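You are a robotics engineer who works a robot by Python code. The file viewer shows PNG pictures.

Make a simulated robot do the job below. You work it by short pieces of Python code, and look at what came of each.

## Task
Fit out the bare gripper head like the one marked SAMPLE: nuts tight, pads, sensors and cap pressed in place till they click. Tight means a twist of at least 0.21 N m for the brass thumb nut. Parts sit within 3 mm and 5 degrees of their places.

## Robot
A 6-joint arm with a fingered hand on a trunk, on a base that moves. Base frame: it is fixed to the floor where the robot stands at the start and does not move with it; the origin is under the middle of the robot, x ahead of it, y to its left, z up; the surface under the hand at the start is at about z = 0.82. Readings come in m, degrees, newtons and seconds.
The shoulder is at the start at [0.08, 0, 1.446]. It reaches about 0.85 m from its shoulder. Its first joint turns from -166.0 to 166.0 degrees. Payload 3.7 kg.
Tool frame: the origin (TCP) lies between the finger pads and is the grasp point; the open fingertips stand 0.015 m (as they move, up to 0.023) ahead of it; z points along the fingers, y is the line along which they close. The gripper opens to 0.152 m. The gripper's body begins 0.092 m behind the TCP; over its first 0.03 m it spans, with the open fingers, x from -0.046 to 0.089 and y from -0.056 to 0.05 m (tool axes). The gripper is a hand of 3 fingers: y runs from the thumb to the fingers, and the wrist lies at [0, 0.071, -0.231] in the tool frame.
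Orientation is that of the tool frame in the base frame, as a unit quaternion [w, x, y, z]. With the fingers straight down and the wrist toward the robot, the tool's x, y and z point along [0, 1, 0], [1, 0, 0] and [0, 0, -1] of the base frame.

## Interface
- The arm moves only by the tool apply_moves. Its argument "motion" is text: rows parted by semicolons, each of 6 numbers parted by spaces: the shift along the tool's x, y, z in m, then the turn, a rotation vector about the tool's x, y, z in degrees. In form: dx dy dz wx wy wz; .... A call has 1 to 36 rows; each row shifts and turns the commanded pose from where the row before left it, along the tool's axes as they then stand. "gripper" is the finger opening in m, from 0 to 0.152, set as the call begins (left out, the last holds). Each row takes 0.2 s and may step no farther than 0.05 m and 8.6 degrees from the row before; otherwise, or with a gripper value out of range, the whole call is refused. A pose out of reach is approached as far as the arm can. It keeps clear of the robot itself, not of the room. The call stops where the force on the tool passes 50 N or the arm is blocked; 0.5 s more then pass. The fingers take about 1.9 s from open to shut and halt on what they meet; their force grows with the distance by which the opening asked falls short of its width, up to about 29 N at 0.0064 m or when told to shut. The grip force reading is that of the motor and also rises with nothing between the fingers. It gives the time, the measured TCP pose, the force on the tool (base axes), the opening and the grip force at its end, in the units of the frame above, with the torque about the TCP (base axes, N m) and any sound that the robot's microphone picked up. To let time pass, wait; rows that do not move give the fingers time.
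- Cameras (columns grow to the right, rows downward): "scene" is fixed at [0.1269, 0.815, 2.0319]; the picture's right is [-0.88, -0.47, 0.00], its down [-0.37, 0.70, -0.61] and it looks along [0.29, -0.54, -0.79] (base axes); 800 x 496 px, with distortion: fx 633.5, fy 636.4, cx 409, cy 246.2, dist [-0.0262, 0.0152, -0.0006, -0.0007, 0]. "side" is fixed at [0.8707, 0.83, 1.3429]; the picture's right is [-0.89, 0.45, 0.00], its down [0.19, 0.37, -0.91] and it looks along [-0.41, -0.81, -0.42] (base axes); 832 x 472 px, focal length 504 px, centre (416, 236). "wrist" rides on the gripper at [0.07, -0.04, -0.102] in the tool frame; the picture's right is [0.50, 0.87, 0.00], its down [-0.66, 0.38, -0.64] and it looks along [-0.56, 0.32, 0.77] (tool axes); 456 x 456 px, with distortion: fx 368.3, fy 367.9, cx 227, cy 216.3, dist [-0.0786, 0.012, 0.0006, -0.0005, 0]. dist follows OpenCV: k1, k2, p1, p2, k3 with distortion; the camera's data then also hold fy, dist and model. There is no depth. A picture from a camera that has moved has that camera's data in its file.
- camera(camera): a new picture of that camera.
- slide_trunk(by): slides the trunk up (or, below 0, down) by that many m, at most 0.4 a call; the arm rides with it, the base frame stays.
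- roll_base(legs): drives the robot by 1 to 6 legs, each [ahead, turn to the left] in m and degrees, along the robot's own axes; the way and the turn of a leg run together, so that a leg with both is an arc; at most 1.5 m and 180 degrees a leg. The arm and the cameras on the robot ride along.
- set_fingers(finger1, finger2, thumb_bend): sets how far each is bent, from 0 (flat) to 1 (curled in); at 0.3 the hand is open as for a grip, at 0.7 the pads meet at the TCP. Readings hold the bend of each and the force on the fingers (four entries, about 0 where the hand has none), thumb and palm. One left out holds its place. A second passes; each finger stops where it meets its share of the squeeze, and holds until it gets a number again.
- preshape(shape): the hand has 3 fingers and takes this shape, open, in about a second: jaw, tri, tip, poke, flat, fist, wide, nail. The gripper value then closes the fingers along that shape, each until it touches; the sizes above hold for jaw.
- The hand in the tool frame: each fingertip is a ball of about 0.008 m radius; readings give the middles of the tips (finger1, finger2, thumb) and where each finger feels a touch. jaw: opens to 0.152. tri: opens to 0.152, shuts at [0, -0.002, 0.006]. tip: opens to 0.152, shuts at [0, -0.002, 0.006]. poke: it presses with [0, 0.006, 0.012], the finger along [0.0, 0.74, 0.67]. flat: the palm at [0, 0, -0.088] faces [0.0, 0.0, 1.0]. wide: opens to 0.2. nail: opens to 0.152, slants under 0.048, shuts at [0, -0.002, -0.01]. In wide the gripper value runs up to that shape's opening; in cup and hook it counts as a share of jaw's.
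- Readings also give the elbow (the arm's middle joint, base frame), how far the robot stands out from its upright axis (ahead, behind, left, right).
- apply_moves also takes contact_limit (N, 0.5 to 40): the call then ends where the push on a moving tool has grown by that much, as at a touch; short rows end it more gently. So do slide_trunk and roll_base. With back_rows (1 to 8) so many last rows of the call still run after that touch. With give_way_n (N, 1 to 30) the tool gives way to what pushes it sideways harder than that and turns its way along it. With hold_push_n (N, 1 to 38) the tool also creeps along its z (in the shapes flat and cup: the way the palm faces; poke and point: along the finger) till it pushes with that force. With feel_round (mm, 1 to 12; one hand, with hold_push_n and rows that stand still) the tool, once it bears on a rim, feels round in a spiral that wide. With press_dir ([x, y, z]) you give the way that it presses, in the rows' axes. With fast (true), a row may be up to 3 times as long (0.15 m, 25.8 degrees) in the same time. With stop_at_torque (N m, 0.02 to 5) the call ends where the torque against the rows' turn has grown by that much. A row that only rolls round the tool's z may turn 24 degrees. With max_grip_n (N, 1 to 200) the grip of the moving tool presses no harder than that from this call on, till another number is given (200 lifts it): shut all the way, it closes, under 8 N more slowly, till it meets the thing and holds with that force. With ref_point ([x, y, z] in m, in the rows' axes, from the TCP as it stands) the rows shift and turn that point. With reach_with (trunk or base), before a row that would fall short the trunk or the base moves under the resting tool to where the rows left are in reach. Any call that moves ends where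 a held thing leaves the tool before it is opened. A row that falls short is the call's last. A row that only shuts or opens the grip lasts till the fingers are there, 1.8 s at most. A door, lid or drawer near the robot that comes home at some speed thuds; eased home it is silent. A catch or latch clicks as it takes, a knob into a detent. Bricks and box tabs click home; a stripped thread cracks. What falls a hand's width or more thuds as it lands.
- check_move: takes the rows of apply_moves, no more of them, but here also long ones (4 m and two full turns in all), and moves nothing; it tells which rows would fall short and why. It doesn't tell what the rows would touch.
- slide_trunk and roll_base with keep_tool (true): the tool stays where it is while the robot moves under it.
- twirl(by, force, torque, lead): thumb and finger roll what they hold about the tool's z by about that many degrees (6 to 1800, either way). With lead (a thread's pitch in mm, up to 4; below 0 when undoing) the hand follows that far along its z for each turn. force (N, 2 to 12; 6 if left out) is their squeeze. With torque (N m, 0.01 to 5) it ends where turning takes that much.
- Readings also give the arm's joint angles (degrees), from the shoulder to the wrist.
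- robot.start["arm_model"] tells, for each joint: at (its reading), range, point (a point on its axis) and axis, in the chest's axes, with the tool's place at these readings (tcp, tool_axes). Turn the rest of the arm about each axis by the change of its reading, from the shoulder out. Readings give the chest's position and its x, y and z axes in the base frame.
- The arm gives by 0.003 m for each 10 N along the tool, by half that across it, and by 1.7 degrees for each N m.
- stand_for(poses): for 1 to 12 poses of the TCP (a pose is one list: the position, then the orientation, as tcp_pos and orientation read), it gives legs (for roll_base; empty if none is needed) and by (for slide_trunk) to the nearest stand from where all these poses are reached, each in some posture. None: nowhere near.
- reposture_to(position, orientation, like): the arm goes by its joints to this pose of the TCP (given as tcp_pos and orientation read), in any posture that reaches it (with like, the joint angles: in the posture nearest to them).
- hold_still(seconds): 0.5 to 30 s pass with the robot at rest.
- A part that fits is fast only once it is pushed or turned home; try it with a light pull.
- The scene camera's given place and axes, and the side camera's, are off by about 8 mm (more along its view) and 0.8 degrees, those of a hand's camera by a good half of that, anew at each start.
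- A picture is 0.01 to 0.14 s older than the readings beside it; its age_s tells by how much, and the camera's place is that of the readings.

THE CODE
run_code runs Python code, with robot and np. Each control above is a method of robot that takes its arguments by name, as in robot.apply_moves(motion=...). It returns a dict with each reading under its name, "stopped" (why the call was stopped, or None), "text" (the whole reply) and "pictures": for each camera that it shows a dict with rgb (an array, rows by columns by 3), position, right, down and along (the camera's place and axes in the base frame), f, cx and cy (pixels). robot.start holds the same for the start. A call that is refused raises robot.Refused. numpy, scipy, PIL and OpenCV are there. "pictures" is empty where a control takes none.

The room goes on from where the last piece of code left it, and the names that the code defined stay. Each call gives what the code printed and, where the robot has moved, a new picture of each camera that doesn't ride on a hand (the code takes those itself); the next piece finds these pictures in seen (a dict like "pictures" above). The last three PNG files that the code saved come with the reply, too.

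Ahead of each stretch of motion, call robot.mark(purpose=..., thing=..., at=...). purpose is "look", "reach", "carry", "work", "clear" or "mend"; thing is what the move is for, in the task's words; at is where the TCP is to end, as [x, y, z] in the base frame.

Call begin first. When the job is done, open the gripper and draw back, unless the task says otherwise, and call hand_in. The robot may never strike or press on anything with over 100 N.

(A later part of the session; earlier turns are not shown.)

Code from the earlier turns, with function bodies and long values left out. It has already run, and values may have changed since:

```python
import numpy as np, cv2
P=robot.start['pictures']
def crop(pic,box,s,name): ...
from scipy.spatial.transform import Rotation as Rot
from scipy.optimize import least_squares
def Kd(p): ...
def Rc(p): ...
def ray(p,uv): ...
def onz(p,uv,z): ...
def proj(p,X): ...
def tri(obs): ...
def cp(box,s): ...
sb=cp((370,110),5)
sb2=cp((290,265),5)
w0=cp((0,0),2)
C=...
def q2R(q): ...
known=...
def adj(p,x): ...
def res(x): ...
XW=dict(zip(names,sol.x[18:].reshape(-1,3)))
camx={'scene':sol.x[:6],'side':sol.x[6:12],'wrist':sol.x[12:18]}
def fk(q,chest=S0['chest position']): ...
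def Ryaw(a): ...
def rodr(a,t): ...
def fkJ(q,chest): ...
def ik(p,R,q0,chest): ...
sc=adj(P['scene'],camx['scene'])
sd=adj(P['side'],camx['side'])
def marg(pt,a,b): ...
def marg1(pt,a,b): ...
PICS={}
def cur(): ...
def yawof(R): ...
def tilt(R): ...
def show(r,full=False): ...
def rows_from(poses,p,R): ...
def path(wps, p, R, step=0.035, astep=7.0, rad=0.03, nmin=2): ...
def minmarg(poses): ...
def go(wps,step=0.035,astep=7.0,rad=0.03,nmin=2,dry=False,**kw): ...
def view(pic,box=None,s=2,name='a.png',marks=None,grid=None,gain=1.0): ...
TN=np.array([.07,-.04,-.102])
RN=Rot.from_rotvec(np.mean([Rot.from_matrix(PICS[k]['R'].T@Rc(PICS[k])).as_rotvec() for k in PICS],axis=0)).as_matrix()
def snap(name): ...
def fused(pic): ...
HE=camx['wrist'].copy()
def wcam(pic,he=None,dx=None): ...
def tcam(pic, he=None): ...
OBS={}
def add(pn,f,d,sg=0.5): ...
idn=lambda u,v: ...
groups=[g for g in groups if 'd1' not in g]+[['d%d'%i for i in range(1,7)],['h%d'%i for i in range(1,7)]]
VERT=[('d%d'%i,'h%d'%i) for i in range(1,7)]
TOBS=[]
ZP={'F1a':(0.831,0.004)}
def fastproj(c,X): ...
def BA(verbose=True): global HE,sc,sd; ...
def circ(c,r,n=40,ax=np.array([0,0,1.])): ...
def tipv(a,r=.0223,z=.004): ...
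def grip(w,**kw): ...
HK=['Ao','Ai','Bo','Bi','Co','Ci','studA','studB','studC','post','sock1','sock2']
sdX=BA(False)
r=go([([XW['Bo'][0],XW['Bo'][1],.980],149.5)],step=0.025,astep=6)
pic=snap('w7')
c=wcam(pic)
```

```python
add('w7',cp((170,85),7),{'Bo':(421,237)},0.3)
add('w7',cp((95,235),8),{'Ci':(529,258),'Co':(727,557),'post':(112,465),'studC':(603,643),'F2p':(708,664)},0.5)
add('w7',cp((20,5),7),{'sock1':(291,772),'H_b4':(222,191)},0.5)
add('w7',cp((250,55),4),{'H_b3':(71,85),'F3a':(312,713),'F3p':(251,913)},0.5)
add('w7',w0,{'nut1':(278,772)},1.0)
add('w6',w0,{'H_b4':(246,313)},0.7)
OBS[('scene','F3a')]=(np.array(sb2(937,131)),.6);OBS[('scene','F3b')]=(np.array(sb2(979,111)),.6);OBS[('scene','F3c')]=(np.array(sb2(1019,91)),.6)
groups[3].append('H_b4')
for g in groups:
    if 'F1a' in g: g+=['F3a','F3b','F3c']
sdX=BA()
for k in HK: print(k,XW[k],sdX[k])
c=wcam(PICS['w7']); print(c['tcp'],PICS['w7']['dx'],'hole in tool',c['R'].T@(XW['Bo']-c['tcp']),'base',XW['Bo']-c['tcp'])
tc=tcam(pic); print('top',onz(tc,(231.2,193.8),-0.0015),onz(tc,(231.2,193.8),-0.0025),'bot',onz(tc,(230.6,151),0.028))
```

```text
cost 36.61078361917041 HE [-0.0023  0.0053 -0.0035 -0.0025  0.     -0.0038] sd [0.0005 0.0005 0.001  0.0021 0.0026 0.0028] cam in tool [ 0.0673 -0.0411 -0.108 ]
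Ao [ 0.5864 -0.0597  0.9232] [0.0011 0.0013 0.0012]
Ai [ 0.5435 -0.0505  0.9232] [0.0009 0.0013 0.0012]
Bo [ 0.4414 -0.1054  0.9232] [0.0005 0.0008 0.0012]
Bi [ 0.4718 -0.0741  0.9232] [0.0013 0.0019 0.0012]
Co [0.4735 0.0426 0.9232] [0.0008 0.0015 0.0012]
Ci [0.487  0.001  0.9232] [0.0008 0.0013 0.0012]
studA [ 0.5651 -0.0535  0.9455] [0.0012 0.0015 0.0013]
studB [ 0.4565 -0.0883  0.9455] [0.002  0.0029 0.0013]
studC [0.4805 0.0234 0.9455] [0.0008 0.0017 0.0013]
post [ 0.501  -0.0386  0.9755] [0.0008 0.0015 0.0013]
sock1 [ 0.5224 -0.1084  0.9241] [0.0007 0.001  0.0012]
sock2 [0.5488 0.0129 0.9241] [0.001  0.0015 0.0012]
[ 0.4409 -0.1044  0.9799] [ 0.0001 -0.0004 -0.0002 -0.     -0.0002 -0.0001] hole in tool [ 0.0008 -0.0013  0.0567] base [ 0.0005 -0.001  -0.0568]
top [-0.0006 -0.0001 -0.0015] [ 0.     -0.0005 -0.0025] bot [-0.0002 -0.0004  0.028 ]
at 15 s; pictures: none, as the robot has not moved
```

```python
p,R=cur()
r=go([(p+[0,-.001,-.023],150)],step=0.01)
pic=snap('w8'); c=wcam(pic); print(c['tcp'])
view(pic,(170,100,310,240),7,'b.png',marks=[proj(c,circ(XW['Bo'],.0057))],gain=1.3)
```

```text
t 16.8 p [0.4403, -0.1077, 0.9576] yaw 149.84 tilt 0.16 F [-0.4, -0.5, -0.8] T [0.02, 0.0, 0.03] w 0.0069 g 19.9 stop None
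    {'touch': [[0.0042, 0.0021, 0.006], [-0.0026, 0.0012, 0.005], [0.0004, -0.0058, 0.0048]], "joints allow a turn about the tool's z of": [50.0, 0.0]}
[ 0.4402 -0.1066  0.958 ]
at 17 s; pictures: scene, side, b.png
```

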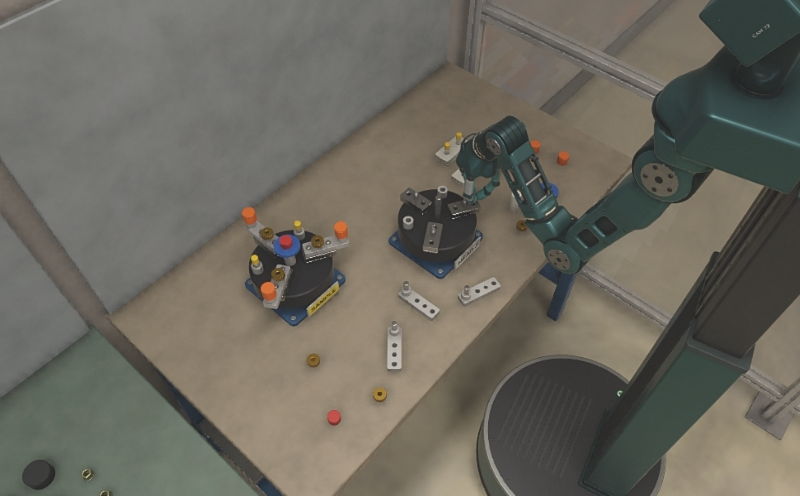

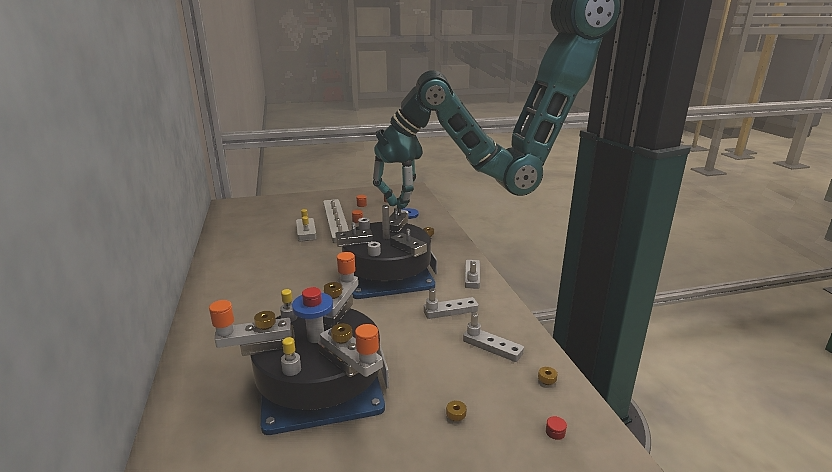

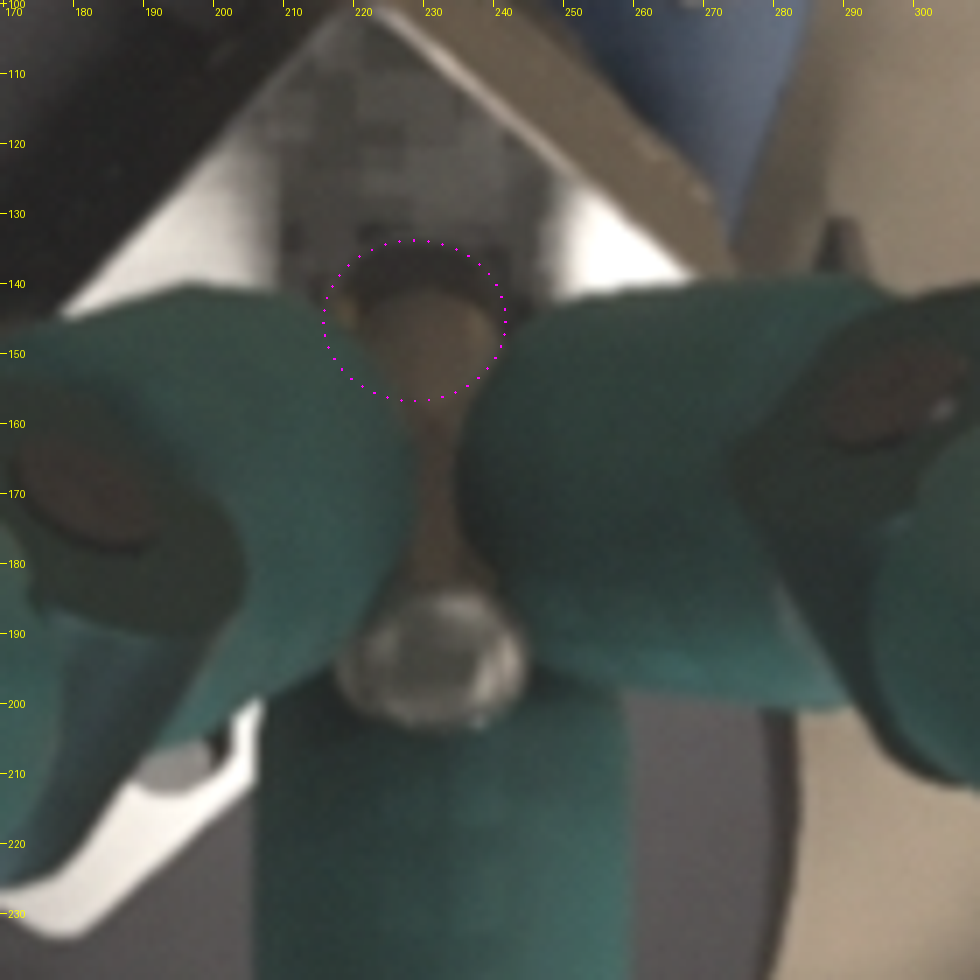

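```python
def shift(ds,**kw):
    p,R=cur(); m=';'.join(' '.join('%.5f'%v for v in R.T@np.array(d,float))+' 0 0 0' for d in ds)
    return show(robot.apply_moves(motion=m,**kw))
r=shift([[.0006,.0009,-.002],[0,0,-.002]]+[[0,0,-.0018]]*7,contact_limit=5)
print(r['finger forces'])
pic=snap('w9'); c=wcam(pic); print(c['tcp'])
view(pic,(170,100,310,240),7,'b.png',marks=[proj(c,circ(XW['Bo'],.0057))],gain=1.6)
```

```text
t 19.1 p [0.4398, -0.1056, 0.9419] yaw 149.84 tilt 0.16 F [-0.2, 0.6, 0.2] T [-0.02, -0.01, 0.02] w 0.0064 g 19.8 stop None
    {'touch': [[0.0039, 0.0023, 0.0062], [-0.0033, 0.0026, 0.0062], [0.0001, -0.0068, 0.0048]], "joints allow a turn about the tool's z of": [50.0, 0.0]}
[19.1, 16.7, 0.0, 0.0, 19.9, 0.1]
[ 0.4403 -0.1053  0.9415]
at 19 s; pictures: scene, side, b.png
```

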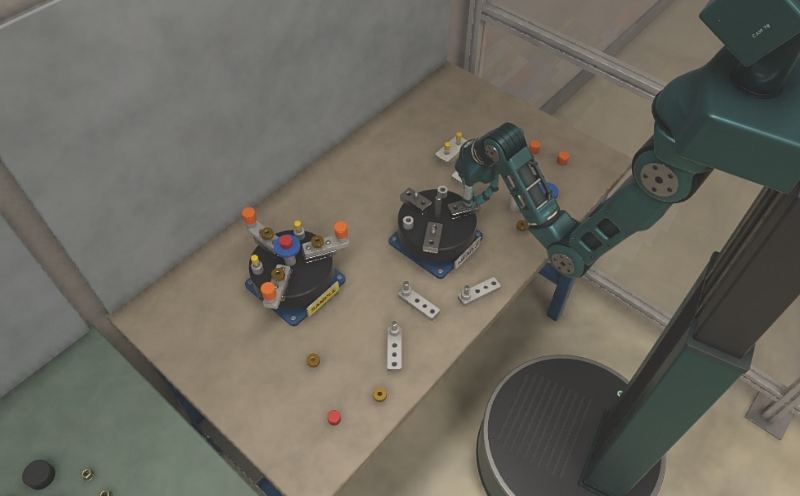

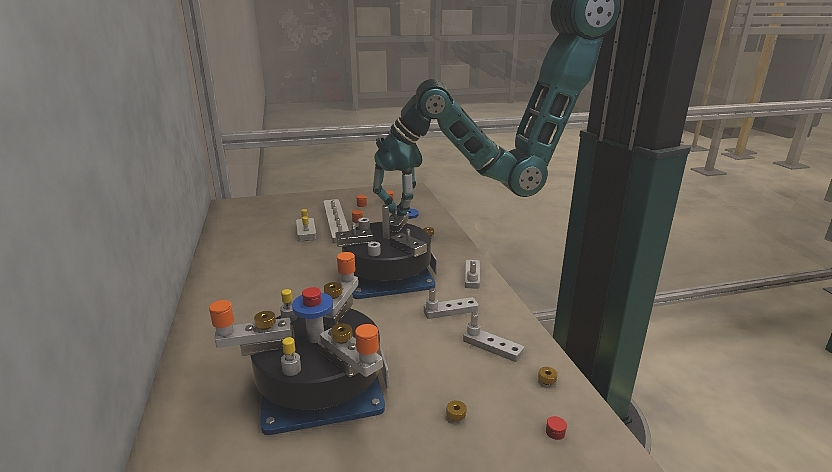

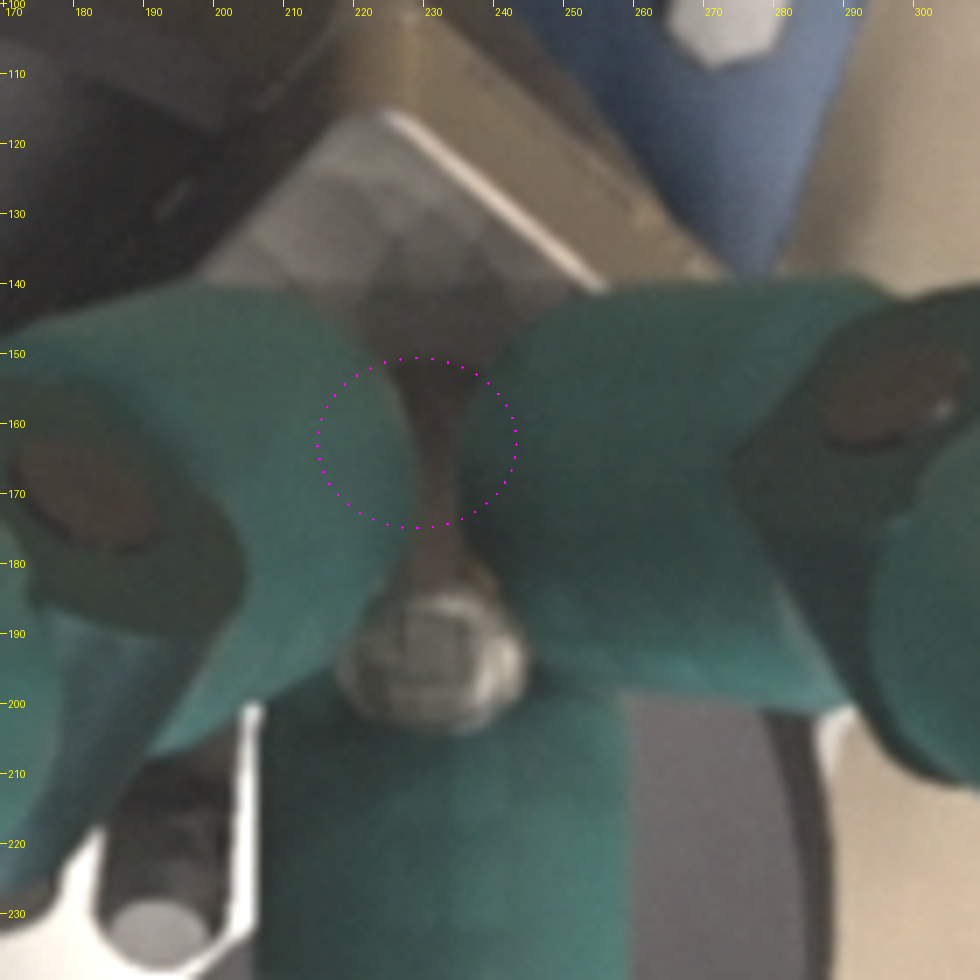

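```python
robot.mark(purpose='clear',thing='dowel',at=[.441,-.106,.97])
r=grip(0.016); print(r['text'])
pic=snap('w10'); c=wcam(pic); print(c['tcp'])
view(pic,(170,100,310,240),7,'b.png',marks=[proj(c,circ(XW['Bo']+[0,0,h],.005)) for h in (0,.012)],gain=1.6)
```

```text
t 20.3 p [0.4399, -0.1056, 0.9422] yaw 149.84 tilt 0.16 F [0.3, 0.3, 0.0] T [0.01, -0.01, -0.01] w 0.018 g 0.0 stop None
    {'mean force': [0.05, 0.24, 0.2], "joints allow a turn about the tool's z of": [50.0, 0.0]}
time_s: 20.3
tcp_pos: [0.4399, -0.1056, 0.9422]
orientation: [-0.001, -0.499, 0.867, 0.001]
ft_force: [0.3, 0.3, 0.0]
mean force: [0.05, 0.24, 0.2]
torque: [0.01, -0.01, -0.01]
width: 0.018
finger_force: 0.0
shape: jaw
bend: [0.66, 0.67, 0.65]
finger forces: [0.0, 0.0, 0.1, 0.0, 0.0, 0.0]
fingertips: [[0.0147, 0.0079, 0.0063], [-0.013, 0.0081, 0.0058], [0.0005, -0.0158, 0.0057]]
joint angles: [13.1, 11.6, 0.0, 125.2, -11.0, -97.9, -168.4]
elbow: [0.1787, -0.0224, 1.004]
joints allow a turn about the tool's z of: [50.0, 0.0]
trunk travel left (down, up): [-0.694, 0.146]
robot x, y, heading: [0.002, -0.0005, 0.1]
stands out: [0.501, 0.268, 0.304, 0.304]
chest position: [-0.0005, -0.0004, 1.3327]
chest axes: [[1.0, 0.0, 0.0], [0.0, 1.0, 0.0], [0.0, 0.0, 1.0]]
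[ 0.4405 -0.1051  0.9418]
at 20 s; pictures: scene, side, b.png
```

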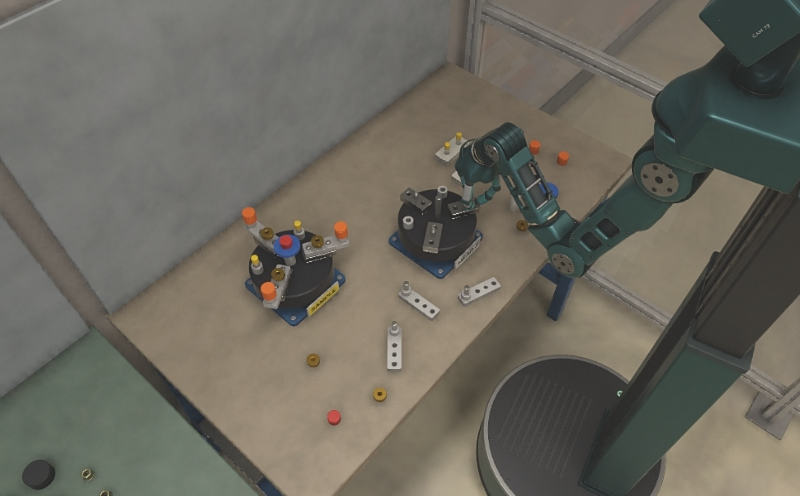

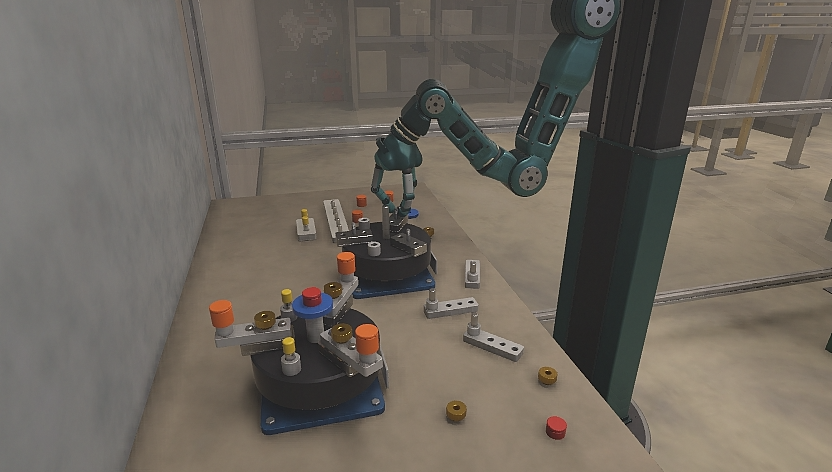

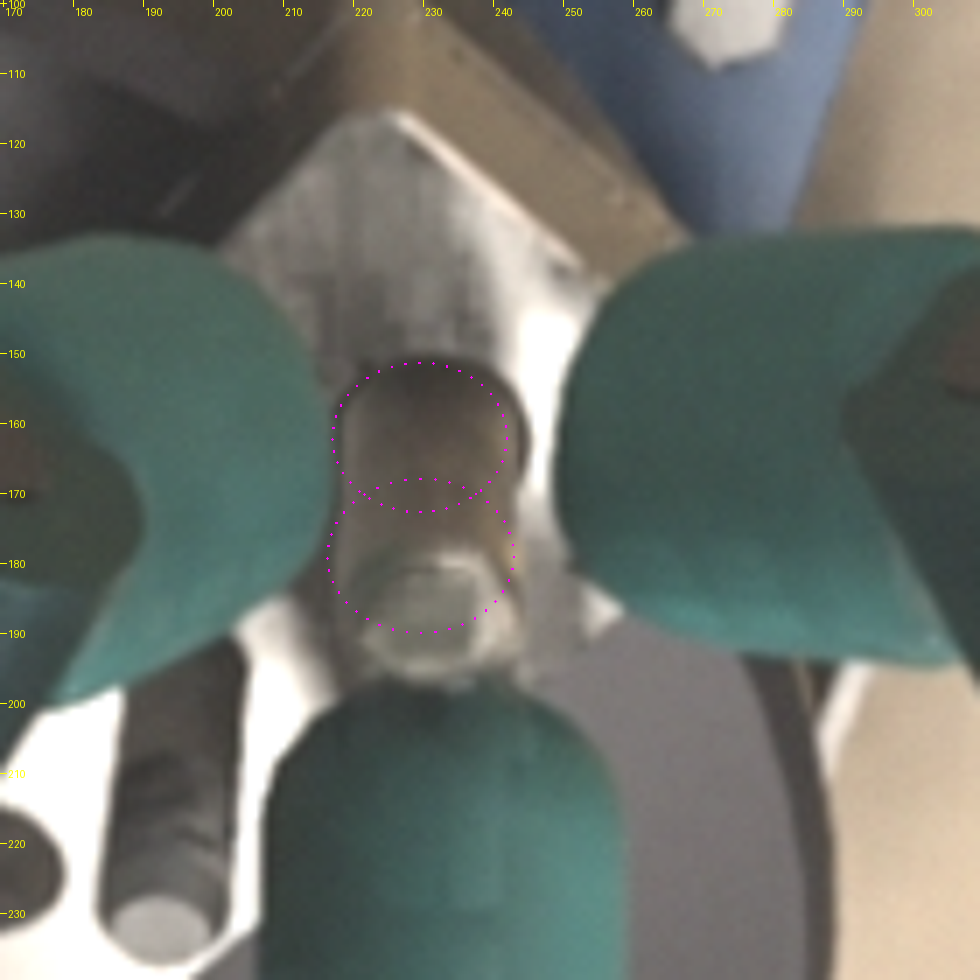

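```python
off=XW['S_cap']-XW['post']; off[2]=0
print(off,[XW['S_nut'+j]-XW['stud'+j] for j in 'ABC'],XW['S_sen1']-XW['sock1'],XW['S_sen2']-XW['sock2'],XW['S_b1']-XW['H_b1'])
off=np.mean([XW['S_nut'+j]-XW['stud'+j] for j in 'ABC']+[XW['S_sen1']-XW['sock1'],XW['S_sen2']-XW['sock2']],axis=0); off[2]=0
sdp=dict(sd); scp=dict(sc)
view(sdp,(205,290,325,360),9,'a.png',marks=[proj(sd,XW[k]+off+[0,0,h]) for k in ('Ao','Ai') for h in (0,.017)],gain=1.2)
view(sdp,(205,290,325,360),9,'b.png',gain=1.2)
view(sdp,(310,310,390,385),12,'c.png',gain=1.2,marks=[proj(sd,XW[k]+off+[0,0,h]) for k in ('Co',) for h in (0,.017)])
for k in ('S_nutA','S_padA','S_sen1','S_cap','nut1','cap','F1a','F1p','pad1','disc','spacer','sen1','H_b1'): print(k,XW[k])
```

```text
[0.2258 0.2657 0.    ] [array([0.2255, 0.2661, 0.0093]), array([0.226 , 0.267 , 0.0093]), array([0.2261, 0.2667, 0.0092])] [0.2258 0.2676 0.0272] [0.2262 0.2673 0.0272] [0.2268 0.2672 0.    ]
S_nutA [0.7906 0.2126 0.9547]
S_padA [0.8432 0.2019 0.9777]
S_sen1 [0.7482 0.1592 0.9513]
S_cap [0.7268 0.227  0.9809]
nut1 [0.5778 0.3764 0.8376]
cap [0.4734 0.461  0.836 ]
F1a [0.4453 0.2644 0.8338]
F1p [0.4608 0.2365 0.8721]
pad1 [ 0.4554 -0.3383  0.8461]
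disc [ 0.3161 -0.3166  0.8291]
spacer [ 0.3742 -0.2282  0.8717]
sen1 [ 0.5908 -0.352   0.8711]
H_b1 [0.4456 0.0449 0.8343]
at 20 s; pictures: a.png, b.png, c.png
```

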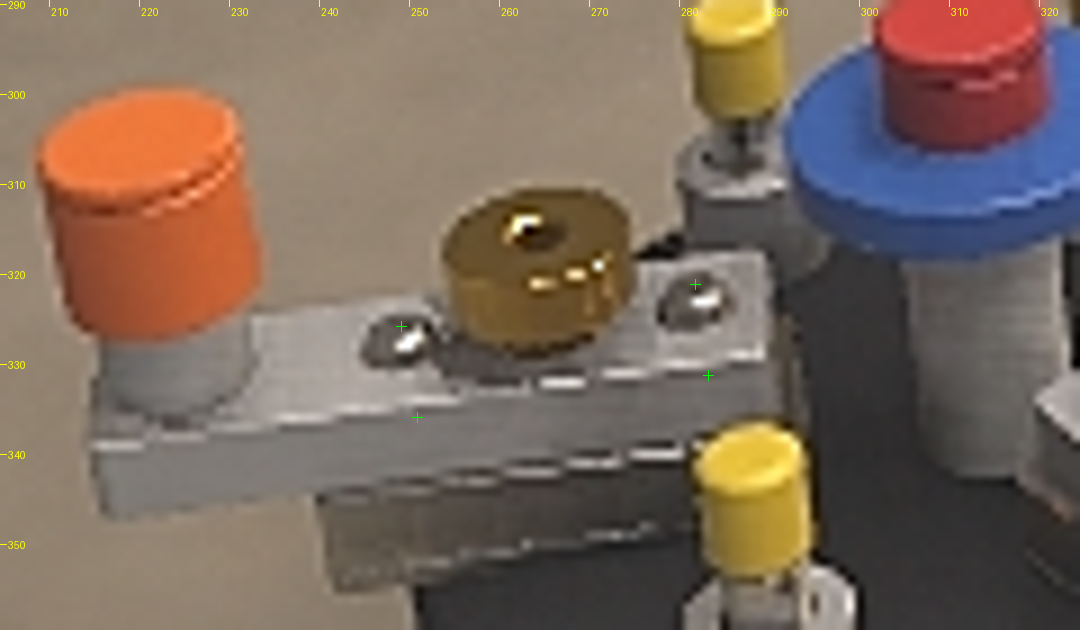

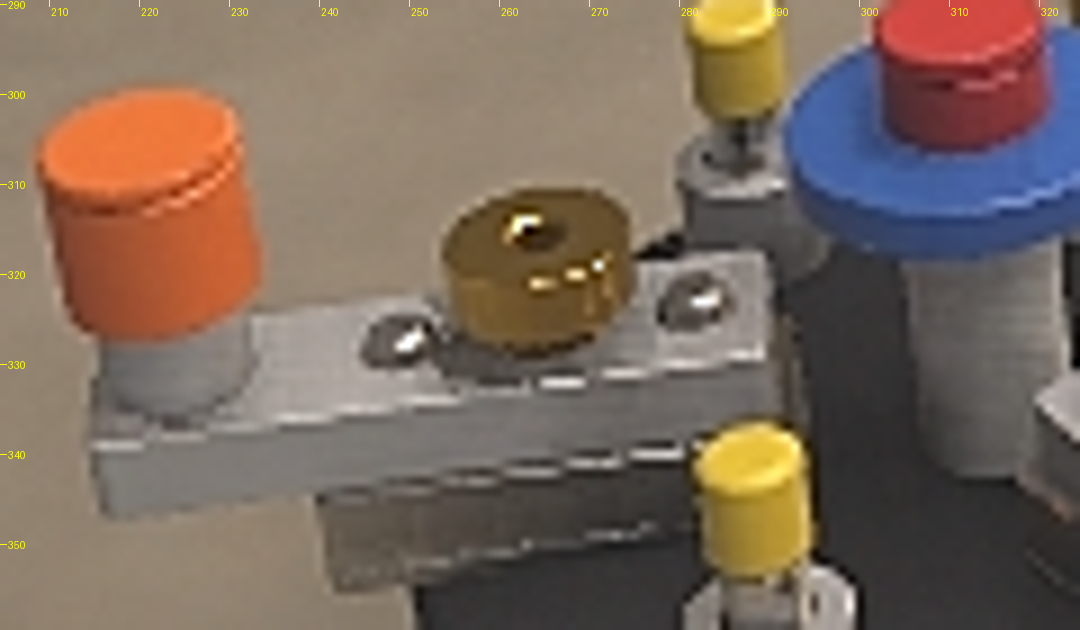

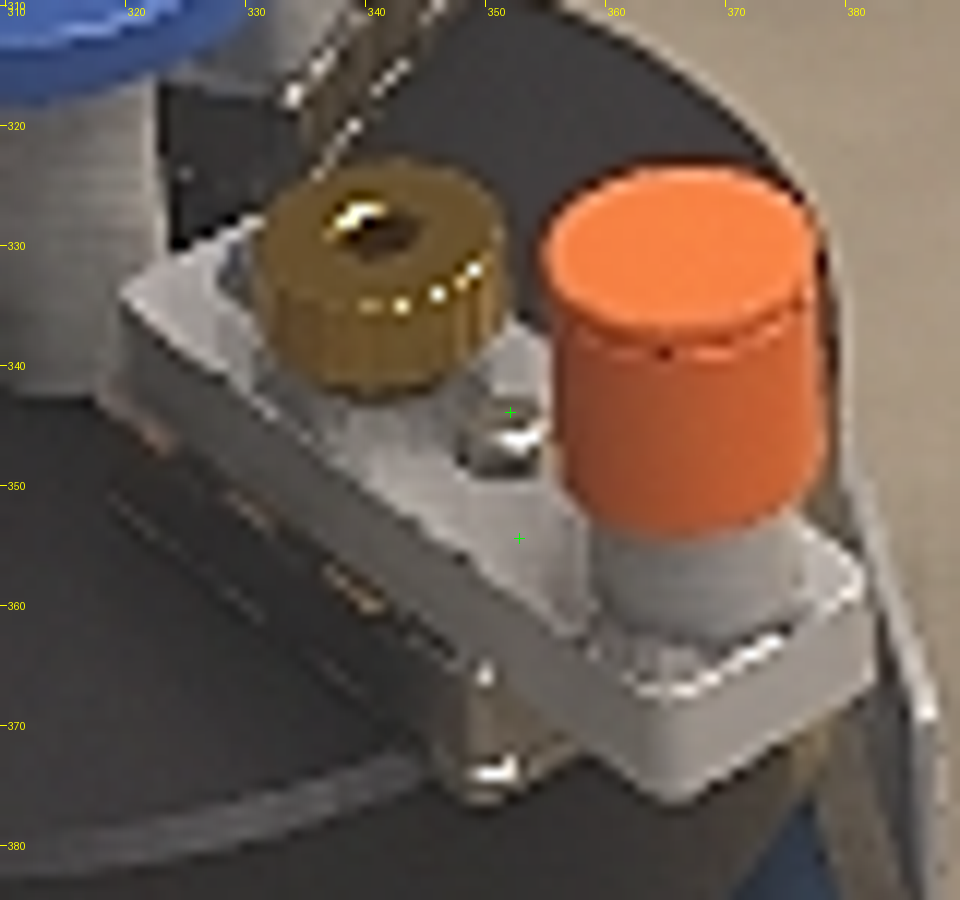

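```python
import inspect
def extra(X,ix):
    g=lambda k:X[ix[k],:2]; r=[]; c0=g('post'); a=np.radians(120); M=np.array([[np.cos(a),-np.sin(a)],[np.sin(a),np.cos(a)]])
    for s in ('%si','%so','stud%s'):
        r+= [M@(g(s%'A')-c0)-(g(s%'C')-c0), M@(g(s%'C')-c0)-(g(s%'B')-c0)]
    for j in 'ABC':
        r.append((g(j+'i')+g(j+'o'))/2-g('stud'+j)); u=g(j+'i')-c0; v=g(j+'o')-c0; r.append([(u[0]*v[1]-u[1]*v[0])/0.09])
    return np.concatenate(r)/0.00015
def BA(verbose=True):
    global HE,sc,sd
    pn=sorted({a for a,b in OBS if a not in('scene','side')}); nm=sorted({b for a,b in OBS})
    for k in nm:
        if k not in XW:
            o=[(wcam(PICS[a]) if a in PICS else {'scene':sc,'side':sd}[a],uv) for (a,b),(uv,s) in OBS.items() if b==k]
            g=[XW[j][2] for gg in groups if k in gg for j in gg if j in XW]
            XW[k]=onz(*o[0],g[0]) if g else tri(o)[0] if len(o)>1 else onz(*o[0],0.85)
    ix={k:i for i,k in enumerate(nm)}; n0=18+6*len(pn)
    by={a:([ix[b] for (aa,b) in OBS if aa==a],np.array([v[0] for (aa,b),v in OBS.items() if aa==a]),np.array([v[1] for (aa,b),v in OBS.items() if aa==a])) for a in pn+['scene','side']}
    sg=np.array([.006,.006,.012]+[np.radians(.6)]*3); sp=np.array([.0005]*3+[np.radians(.06)]*3)
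    cache={}
    def cams(x):
        cs={}
        for a,key,f in [('scene',x[:6],lambda:adj(P['scene'],x[:6])),('side',x[6:12],lambda:adj(P['side'],x[6:12]))]+[(a,np.r_[x[12:18],x[18+6*i:24+6*i]],(lambda a=a,i=i:wcam(PICS[a],x[12:18],x[18+6*i:24+6*i]))) for i,a in enumerate(pn)]:
            kk=(a,key.tobytes())
            if kk not in cache: cache[kk]=f()
            cs[a]=cache[kk]
        return cs
    def res(x):
        cs=cams(x);X=x[n0:].reshape(-1,3);r=[]
        for a,(i,uv,s) in by.items(): r.append(((fastproj(cs[a],X[i])-uv)/s[:,None]).ravel())
        for c,uv,Y in known:
            if c!='wrist': r.append((fastproj(cs[c],Y[None])[0]-uv)/0.8)
        tc=tcam(PICS['w0'],x[12:18])
        for uv,Y,s in TOBS: r.append((fastproj(tc,np.array(Y)[None])[0]-uv)/s)
        r+=[x[:6]/sg,x[6:12]/sg,x[12:18]/(sg*.55),(x[18:n0].reshape(-1,6)/sp).ravel()]
        for g in groups:
            z=X[[ix[k] for k in g if k in ix],2]
            if len(z)>1: r.append((z-z.mean())/0.0002)
        for a,b in VERT:
            if a in ix and b in ix: r.append((X[ix[a],:2]-X[ix[b],:2])/0.0003)
        for k,(z,s) in ZP.items(): r.append([(X[ix[k],2]-z)/s])
        r.append(extra(X,ix))
        return np.concatenate(r)
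    x0=np.r_[camx['scene'],camx['side'],HE,np.concatenate([PICS[a].get('dx',np.zeros(6)) for a in pn]),np.concatenate([XW[k] for k in nm])]
    s=least_squares(res,x0,loss='soft_l1',x_scale=0.01,max_nfev=25); x=s.x
    camx['scene'],camx['side'],HE=x[:6].copy(),x[6:12].copy(),x[12:18].copy()
    sc=adj(P['scene'],camx['scene']); sd=adj(P['side'],camx['side'])
    for i,a in enumerate(pn): PICS[a]['dx']=x[18+6*i:24+6*i].copy()
    XW.update(dict(zip(nm,x[n0:].reshape(-1,3).copy())))
    cov=np.linalg.inv(s.jac.T@s.jac); sdv=np.sqrt(np.diag(cov))
    if verbose:
        print('cost',s.cost,'HE',HE,'sd',sdv[12:18],'cam in tool',TN+RN@HE[:3])
        cs=cams(x)
        for (a,b),(uv,sg_) in OBS.items():
            e=fastproj(cs[a],XW[b][None])[0]-uv
            if np.linalg.norm(e)>2.5*sg_: print('  outlier',a,b,e)
    return dict(zip(nm,sdv[n0:].reshape(-1,3)))
ZP={'F1a':(0.834,0.003)}
add('w10',cp((170,100),7),{'studB':(159,932),'Bo':(423,436)},0.5)
sdX=BA()
for k in HK: print(k,XW[k],sdX[k])
v=XW['Ao']-XW['post']; print('A dir',np.degrees(np.arctan2(v[1],v[0])),np.linalg.norm(v[:2]),np.linalg.norm((XW['Ai']-XW['post'])[:2]))
pic=PICS['w10']; c=wcam(pic)
view(pic,name='a.png',gain=1.2,marks=[proj(c,XW[k]) for k in HK])
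for k,a in (('Bi',129),('Ai',129),('Ci',129),('Ao',160),('Co',165)):
    print(k,[round(marg1([XW[k][0],XW[k][1],z],a,[0,0,h])) for h in (1.333,1.40) for z in (.94,.98,1.01)])
for i in range(1,6): print(i,[[round(marg1(XW['d%d'%i],a,[0,0,h])) for a in (100,110,120,130)] for h in (1.333,1.40)])
```

```text
cost 43.941064353113255 HE [-0.0024  0.005  -0.0035 -0.004   0.0007 -0.004 ] sd [0.0004 0.0005 0.001  0.002  0.0024 0.0027] cam in tool [ 0.0674 -0.0413 -0.1079]
  outlier scene post [-0.2106 -1.7132]
Ao [ 0.5858 -0.0593  0.9235] [0.001  0.0012 0.0011]
Ai [ 0.5431 -0.05    0.9235] [0.0008 0.0011 0.0011]
Bo [ 0.4413 -0.1056  0.9235] [0.0004 0.0008 0.0011]
Bi [ 0.4706 -0.0732  0.9235] [0.0006 0.001  0.0011]
Co [0.4734 0.0427 0.9235] [0.0007 0.0014 0.0011]
Ci [0.4868 0.0011 0.9235] [0.0007 0.0012 0.0011]
studA [ 0.5644 -0.0547  0.9468] [0.0009 0.0011 0.0011]
studB [ 0.4559 -0.0893  0.947 ] [0.0005 0.0009 0.0011]
studC [0.4801 0.0219 0.9469] [0.0007 0.0013 0.0011]
post [ 0.5002 -0.0407  0.9771] [0.0006 0.001  0.001 ]
sock1 [ 0.522  -0.1086  0.9247] [0.0007 0.001  0.0012]
sock2 [0.5485 0.0128 0.9247] [0.001  0.0015 0.0012]
A dir -12.266188351098686 0.08764620883761128 0.04391516470997966
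Bi [13, 6, 1, 25, 18, 12]
Ai [18, 12, 7, 29, 22, 17]
Ci [10, 3, -1, 21, 14, 9]
Ao [5, 4, 3, 7, 6, 5]
Co [10, 8, 4, 14, 12, 10]
1 [[35, 38, 27, 16], [34, 38, 34, 21]]
2 [[39, 34, 23, 11], [29, 34, 29, 16]]
3 [[41, 31, 19, 7], [21, 26, 25, 10]]
4 [[33, 28, 16, 3], [6, 15, 19, 6]]
5 [[22, 26, 12, -2], [-99, -99, -99, -9]]
at 20 s; pictures: a.png
```

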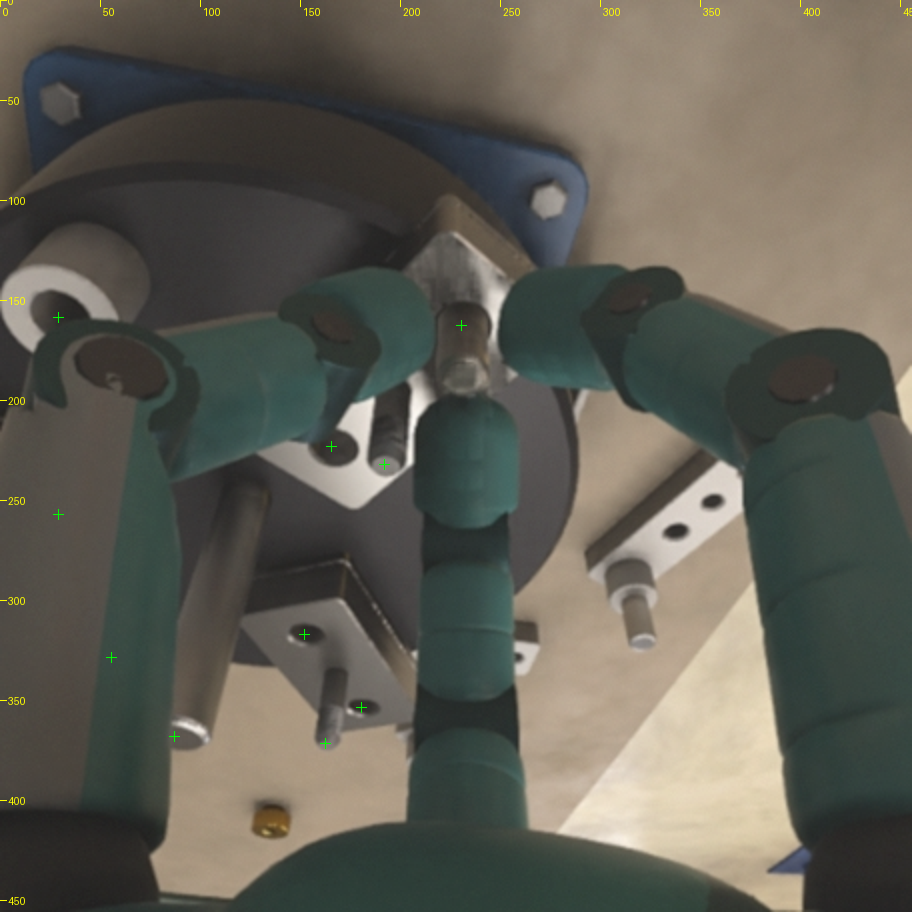

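```python
view(pic,(70,205,210,385),6,'a.png',gain=1.3)
view(pic,(255,80,375,335),4,'b.png',gain=1.1)
```

```text
at 20 s; pictures: a.png, b.png
```

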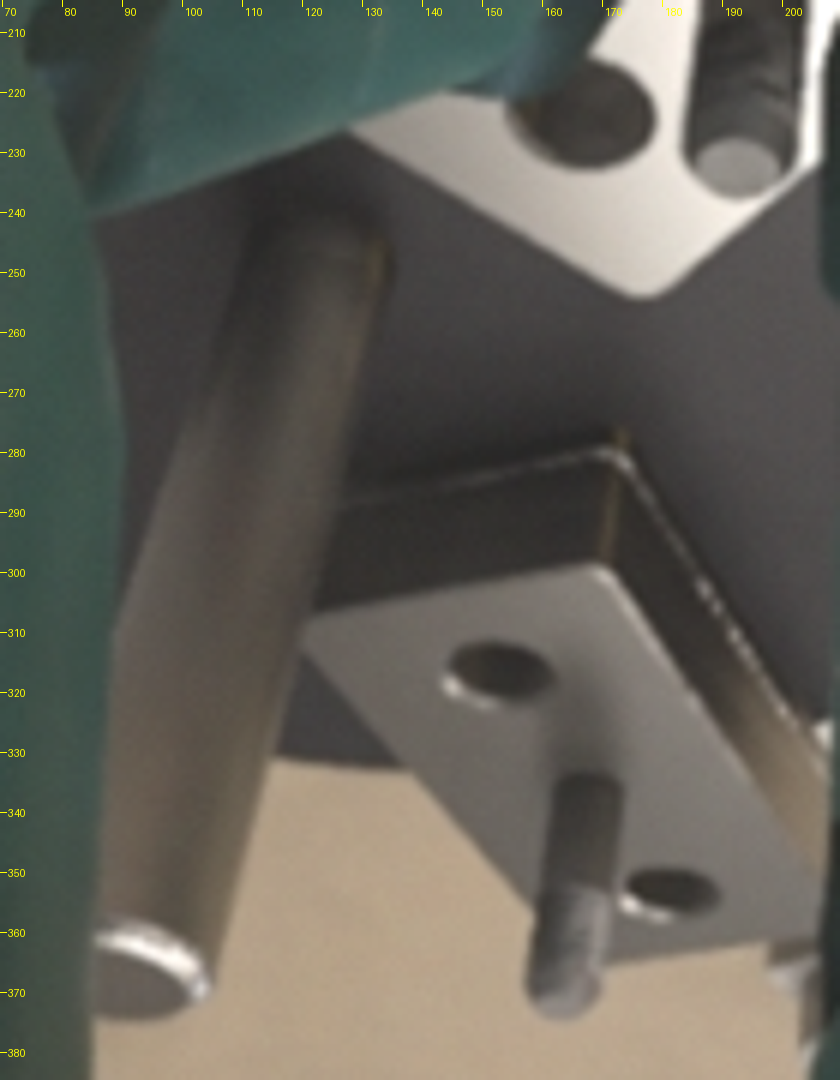

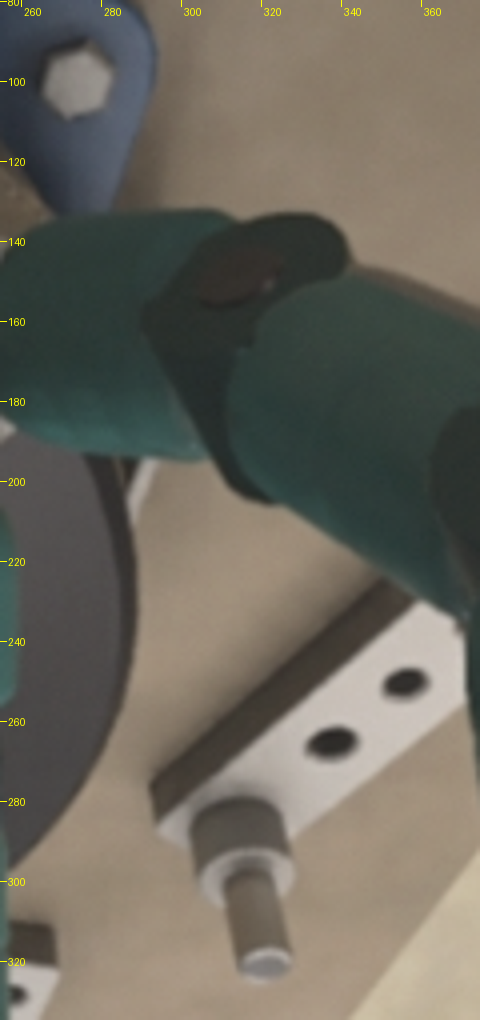

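```python
add('w10',cp((70,205),6),{'Bi':(582,114),'Ci':(498,675),'Co':(671,896),'studC':(562,998)},0.4)
add('w10',cp((70,205),6),{'post':(115,978)},1.2)
add('w7',cp((95,235),8),{'post':(118,465)},1.0)
OBS[('scene','post')]=(OBS[('scene','post')][0],1.5)
add('w10',cp((255,80),4),{'H_b3':(77,84),'F3a':(332,743),'F3b':(406,683),'F3p':(265,966)},0.5)
add('w10',w0,{'H_b4':(59,104),'nut1':(271,830)},0.9)
sdX=BA()
for k in HK: print(k,XW[k])
def path(wps,p,R,step=0.035,astep=7.0,rad=0.03,nmin=2):
    y0=yawof(R); y0=y0-360 if y0>300 else y0
    W=[np.r_[p,y0]]+[np.r_[w[0],w[1]] for w in wps]
    rads=list(rad) if hasattr(rad,'__len__') else [rad]*len(W)
    pts=[W[0]]
    for i in range(1,len(W)-1):
        a,b,c=W[i-1],W[i],W[i+1]; rd=rads[i-1]
        fa=min(.5,rd/max(1e-6,np.linalg.norm((b-a)[:3])));fc=min(.5,rd/max(1e-6,np.linalg.norm((c-b)[:3])))
        A=b+(a-b)*fa;Cc=b+(c-b)*fc
        for t in np.linspace(0,1,9): pts.append((1-t)**2*A+2*t*(1-t)*b+t*t*Cc)
    pts.append(W[-1]); pts=np.array(pts); d=np.diff(pts,axis=0)
    L=np.r_[0,np.cumsum(np.maximum(np.linalg.norm(d[:,:3],axis=1)/step,np.abs(d[:,3])/astep)+1e-9)]
    T=L[-1]
    if T>4.5: ramp=np.array([.2,.4,.7]); k=int(np.ceil(T-2.6)); v=np.r_[ramp,np.ones(k),ramp[::-1]]
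    elif T>1.8: ramp=np.array([.33,.7]); k=int(np.ceil(T-2.06)); v=np.r_[ramp,np.ones(max(k,1)),ramp[::-1]]
    else: v=np.array([.55,1,.55])
    s=np.cumsum(v)/v.sum()*T
    Q=np.array([np.interp(s,L,pts[:,j]) for j in range(4)]).T
    E=Rot.from_matrix(R@Ryaw(y0).T).as_rotvec()
    return [(q[:3],Rot.from_rotvec(E*(1-si/T)).as_matrix()@Ryaw(q[3])) for q,si in zip(Q,s)]
def V(*a): return np.array(a,float)
def at(k,z): return V(XW[k][0],XW[k][1],z)
NS=[20]
def look(name=None):
    NS[0]+=1; name=name or 'w%d'%NS[0]; pic=snap(name); pic['name']=name; return pic,wcam(pic)
robot.mark(purpose='reach',thing='dowel',at=list(XW['d5']))
p,R=cur()
r=go([(p+[0,0,.04],149.8),(V(.48,-.36,.93),112),(at('d5',.905),108),(at('d5',.880),108)],rad=[.018,.05,.02],gripper=0.02)
pic,c=look(); print(pic['name'],c['tcp'],XW['d5']-c['tcp'])
view(pic,(170,100,310,240),5,'b.png',marks=[proj(c,circ(XW['d5'],.005)),proj(c,circ(XW['h5'],.006)),proj(c,circ(XW['h6'],.006))],gain=1.3)
```

```text
cost 46.24371734808953 HE [-0.0024  0.0051 -0.0037 -0.004   0.0002 -0.0042] sd [0.0004 0.0005 0.001  0.0019 0.0023 0.0026] cam in tool [ 0.0675 -0.0413 -0.1081]
  outlier w10 Bo [0.9321 0.9553]
Ao [ 0.586  -0.059   0.9235]
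Ai [ 0.543  -0.0497  0.9235]
Bo [ 0.4413 -0.1055  0.9234]
Bi [ 0.4707 -0.0729  0.9235]
Co [0.4733 0.0431 0.9236]
Ci [0.4868 0.0013 0.9235]
studA [ 0.5645 -0.0543  0.9467]
studB [ 0.456  -0.0891  0.9468]
studC [0.4801 0.0222 0.9466]
post [ 0.5002 -0.0404  0.9769]
sock1 [ 0.5221 -0.1085  0.9246]
sock2 [0.5485 0.0131 0.9246]
t 23.7 p [0.4968, -0.4221, 0.8793] yaw 108.30 tilt 0.16 F [-0.2, -0.3, -0.1] T [-0.01, 0.01, -0.01] w 0.0213 g 0.0 stop None
    {"joints allow a turn about the tool's z of": [30.0, -20.0]}
w21 [ 0.4964 -0.4222  0.8801] [-0.0019  0.0009 -0.0241]
at 24 s; pictures: scene, side, b.png
```

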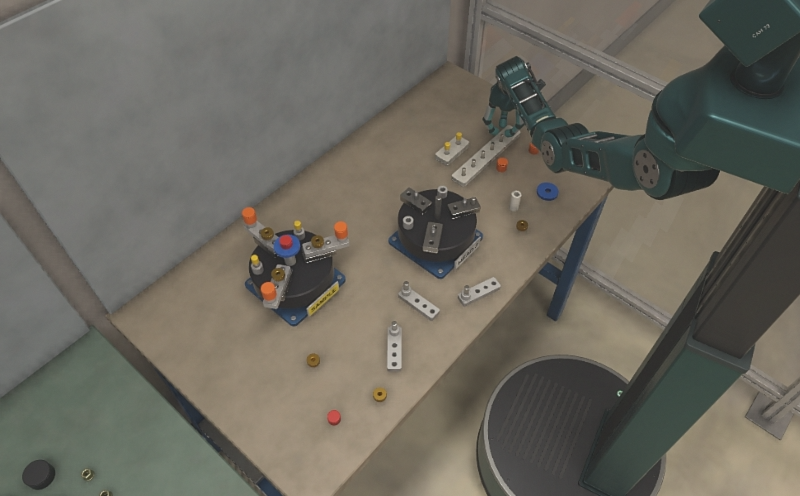

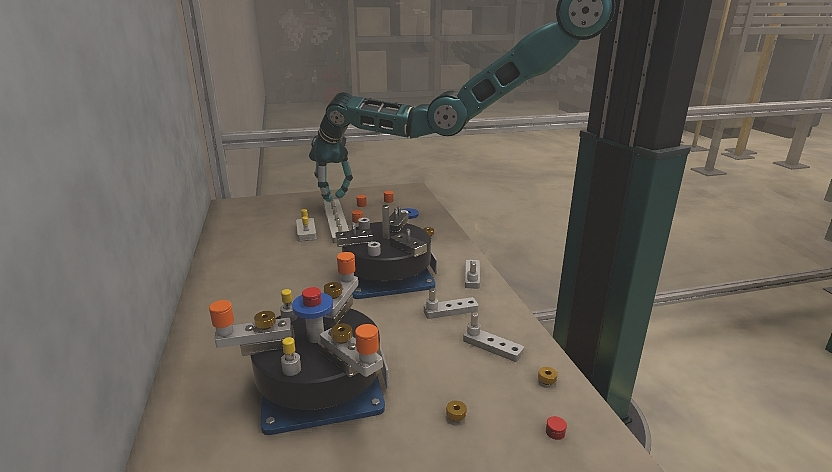

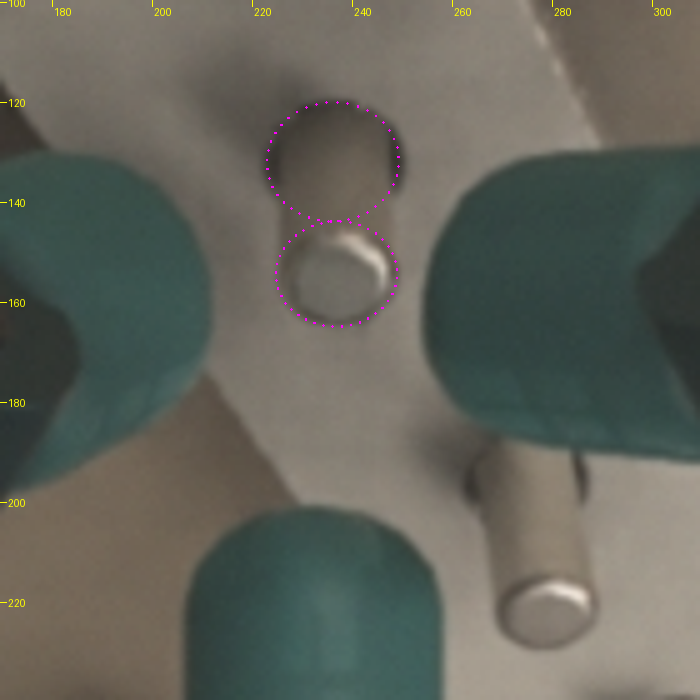

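```python
def ease(d,n):
    w=np.sin(np.pi*(np.arange(n)+.5)/n)+.3; w/=w.sum(); return [np.array(d)*x for x in w]
def down_to(c,target,n=3,**kw):
    d=np.array(target)-c['tcp']; rows=ease([0,0,d[2]],n); rows[0]=rows[0]+[d[0]*.7,d[1]*.7,0]; rows[1]=rows[1]+[d[0]*.3,d[1]*.3,0]
    return shift(rows,**kw)
def carry_dowel(hole,yaw,via):
    robot.mark(purpose='carry',thing='dowel',at=list(at(hole,.945)))
    p,R=cur(); y=yawof(R)
    wps=[(p+[0,0,.045],y)]+via+[(at(hole,.981),yaw)]
    r=go(wps,rad=[.02]+[.03]*len(via),step=0.033)
    pic,c=look(); print(pic['name'],c['tcp'],XW[hole]-c['tcp'])
    view(pic,(180,90,290,215),6,'b.png',marks=[proj(c,circ(XW[hole],.0057)),proj(tcam(pic),[0,0,0]),proj(tcam(pic),[0,0,.0295])],gain=1.3)
    return pic,c
r=down_to(c,at('d5',.8565)); r=grip(0.0)
pic,c=carry_dowel('Bi',128.7,[(V(.47,-.2,.985),122)])
```

```text
t 24.7 p [0.4954, -0.4217, 0.8569] yaw 108.42 tilt 0.32 F [1.0, 0.0, 0.2] T [0.03, 0.03, 0.01] w 0.0213 g 0.0 stop None
    {"joints allow a turn about the tool's z of": [30.0, -20.0]}
t 26.0 p [0.4951, -0.422, 0.8555] yaw 108.42 tilt 0.32 F [-0.2, 0.0, 0.9] T [0.03, 0.01, -0.01] w 0.0089 g 13.9 stop None
    {'mean force': [0.12, -0.08, 0.09], 'touch': [[0.0041, 0.0013, 0.0047], [-0.0043, 0.0039, 0.0056], [-0.0001, -0.005, 0.0049]], "joints allow a turn about the tool's z of": [30.0, -20.0]}
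t 29.7 p [0.4713, -0.0719, 0.9823] yaw 128.28 tilt 0.11 F [0.0, 0.1, 0.1] T [-0.03, 0.03, 0.01] w 0.0082 g 14.6 stop None
    {'touch': [[0.0037, 0.0025, 0.0058], [-0.0041, 0.0032, 0.0045], [0.0001, -0.0052, 0.0049]], "joints allow a turn about the tool's z of": [10.0, -30.0]}
w22 [ 0.4719 -0.0717  0.9821] [-0.0012 -0.0012 -0.0587]
at 30 s; pictures: scene, side, b.png
```

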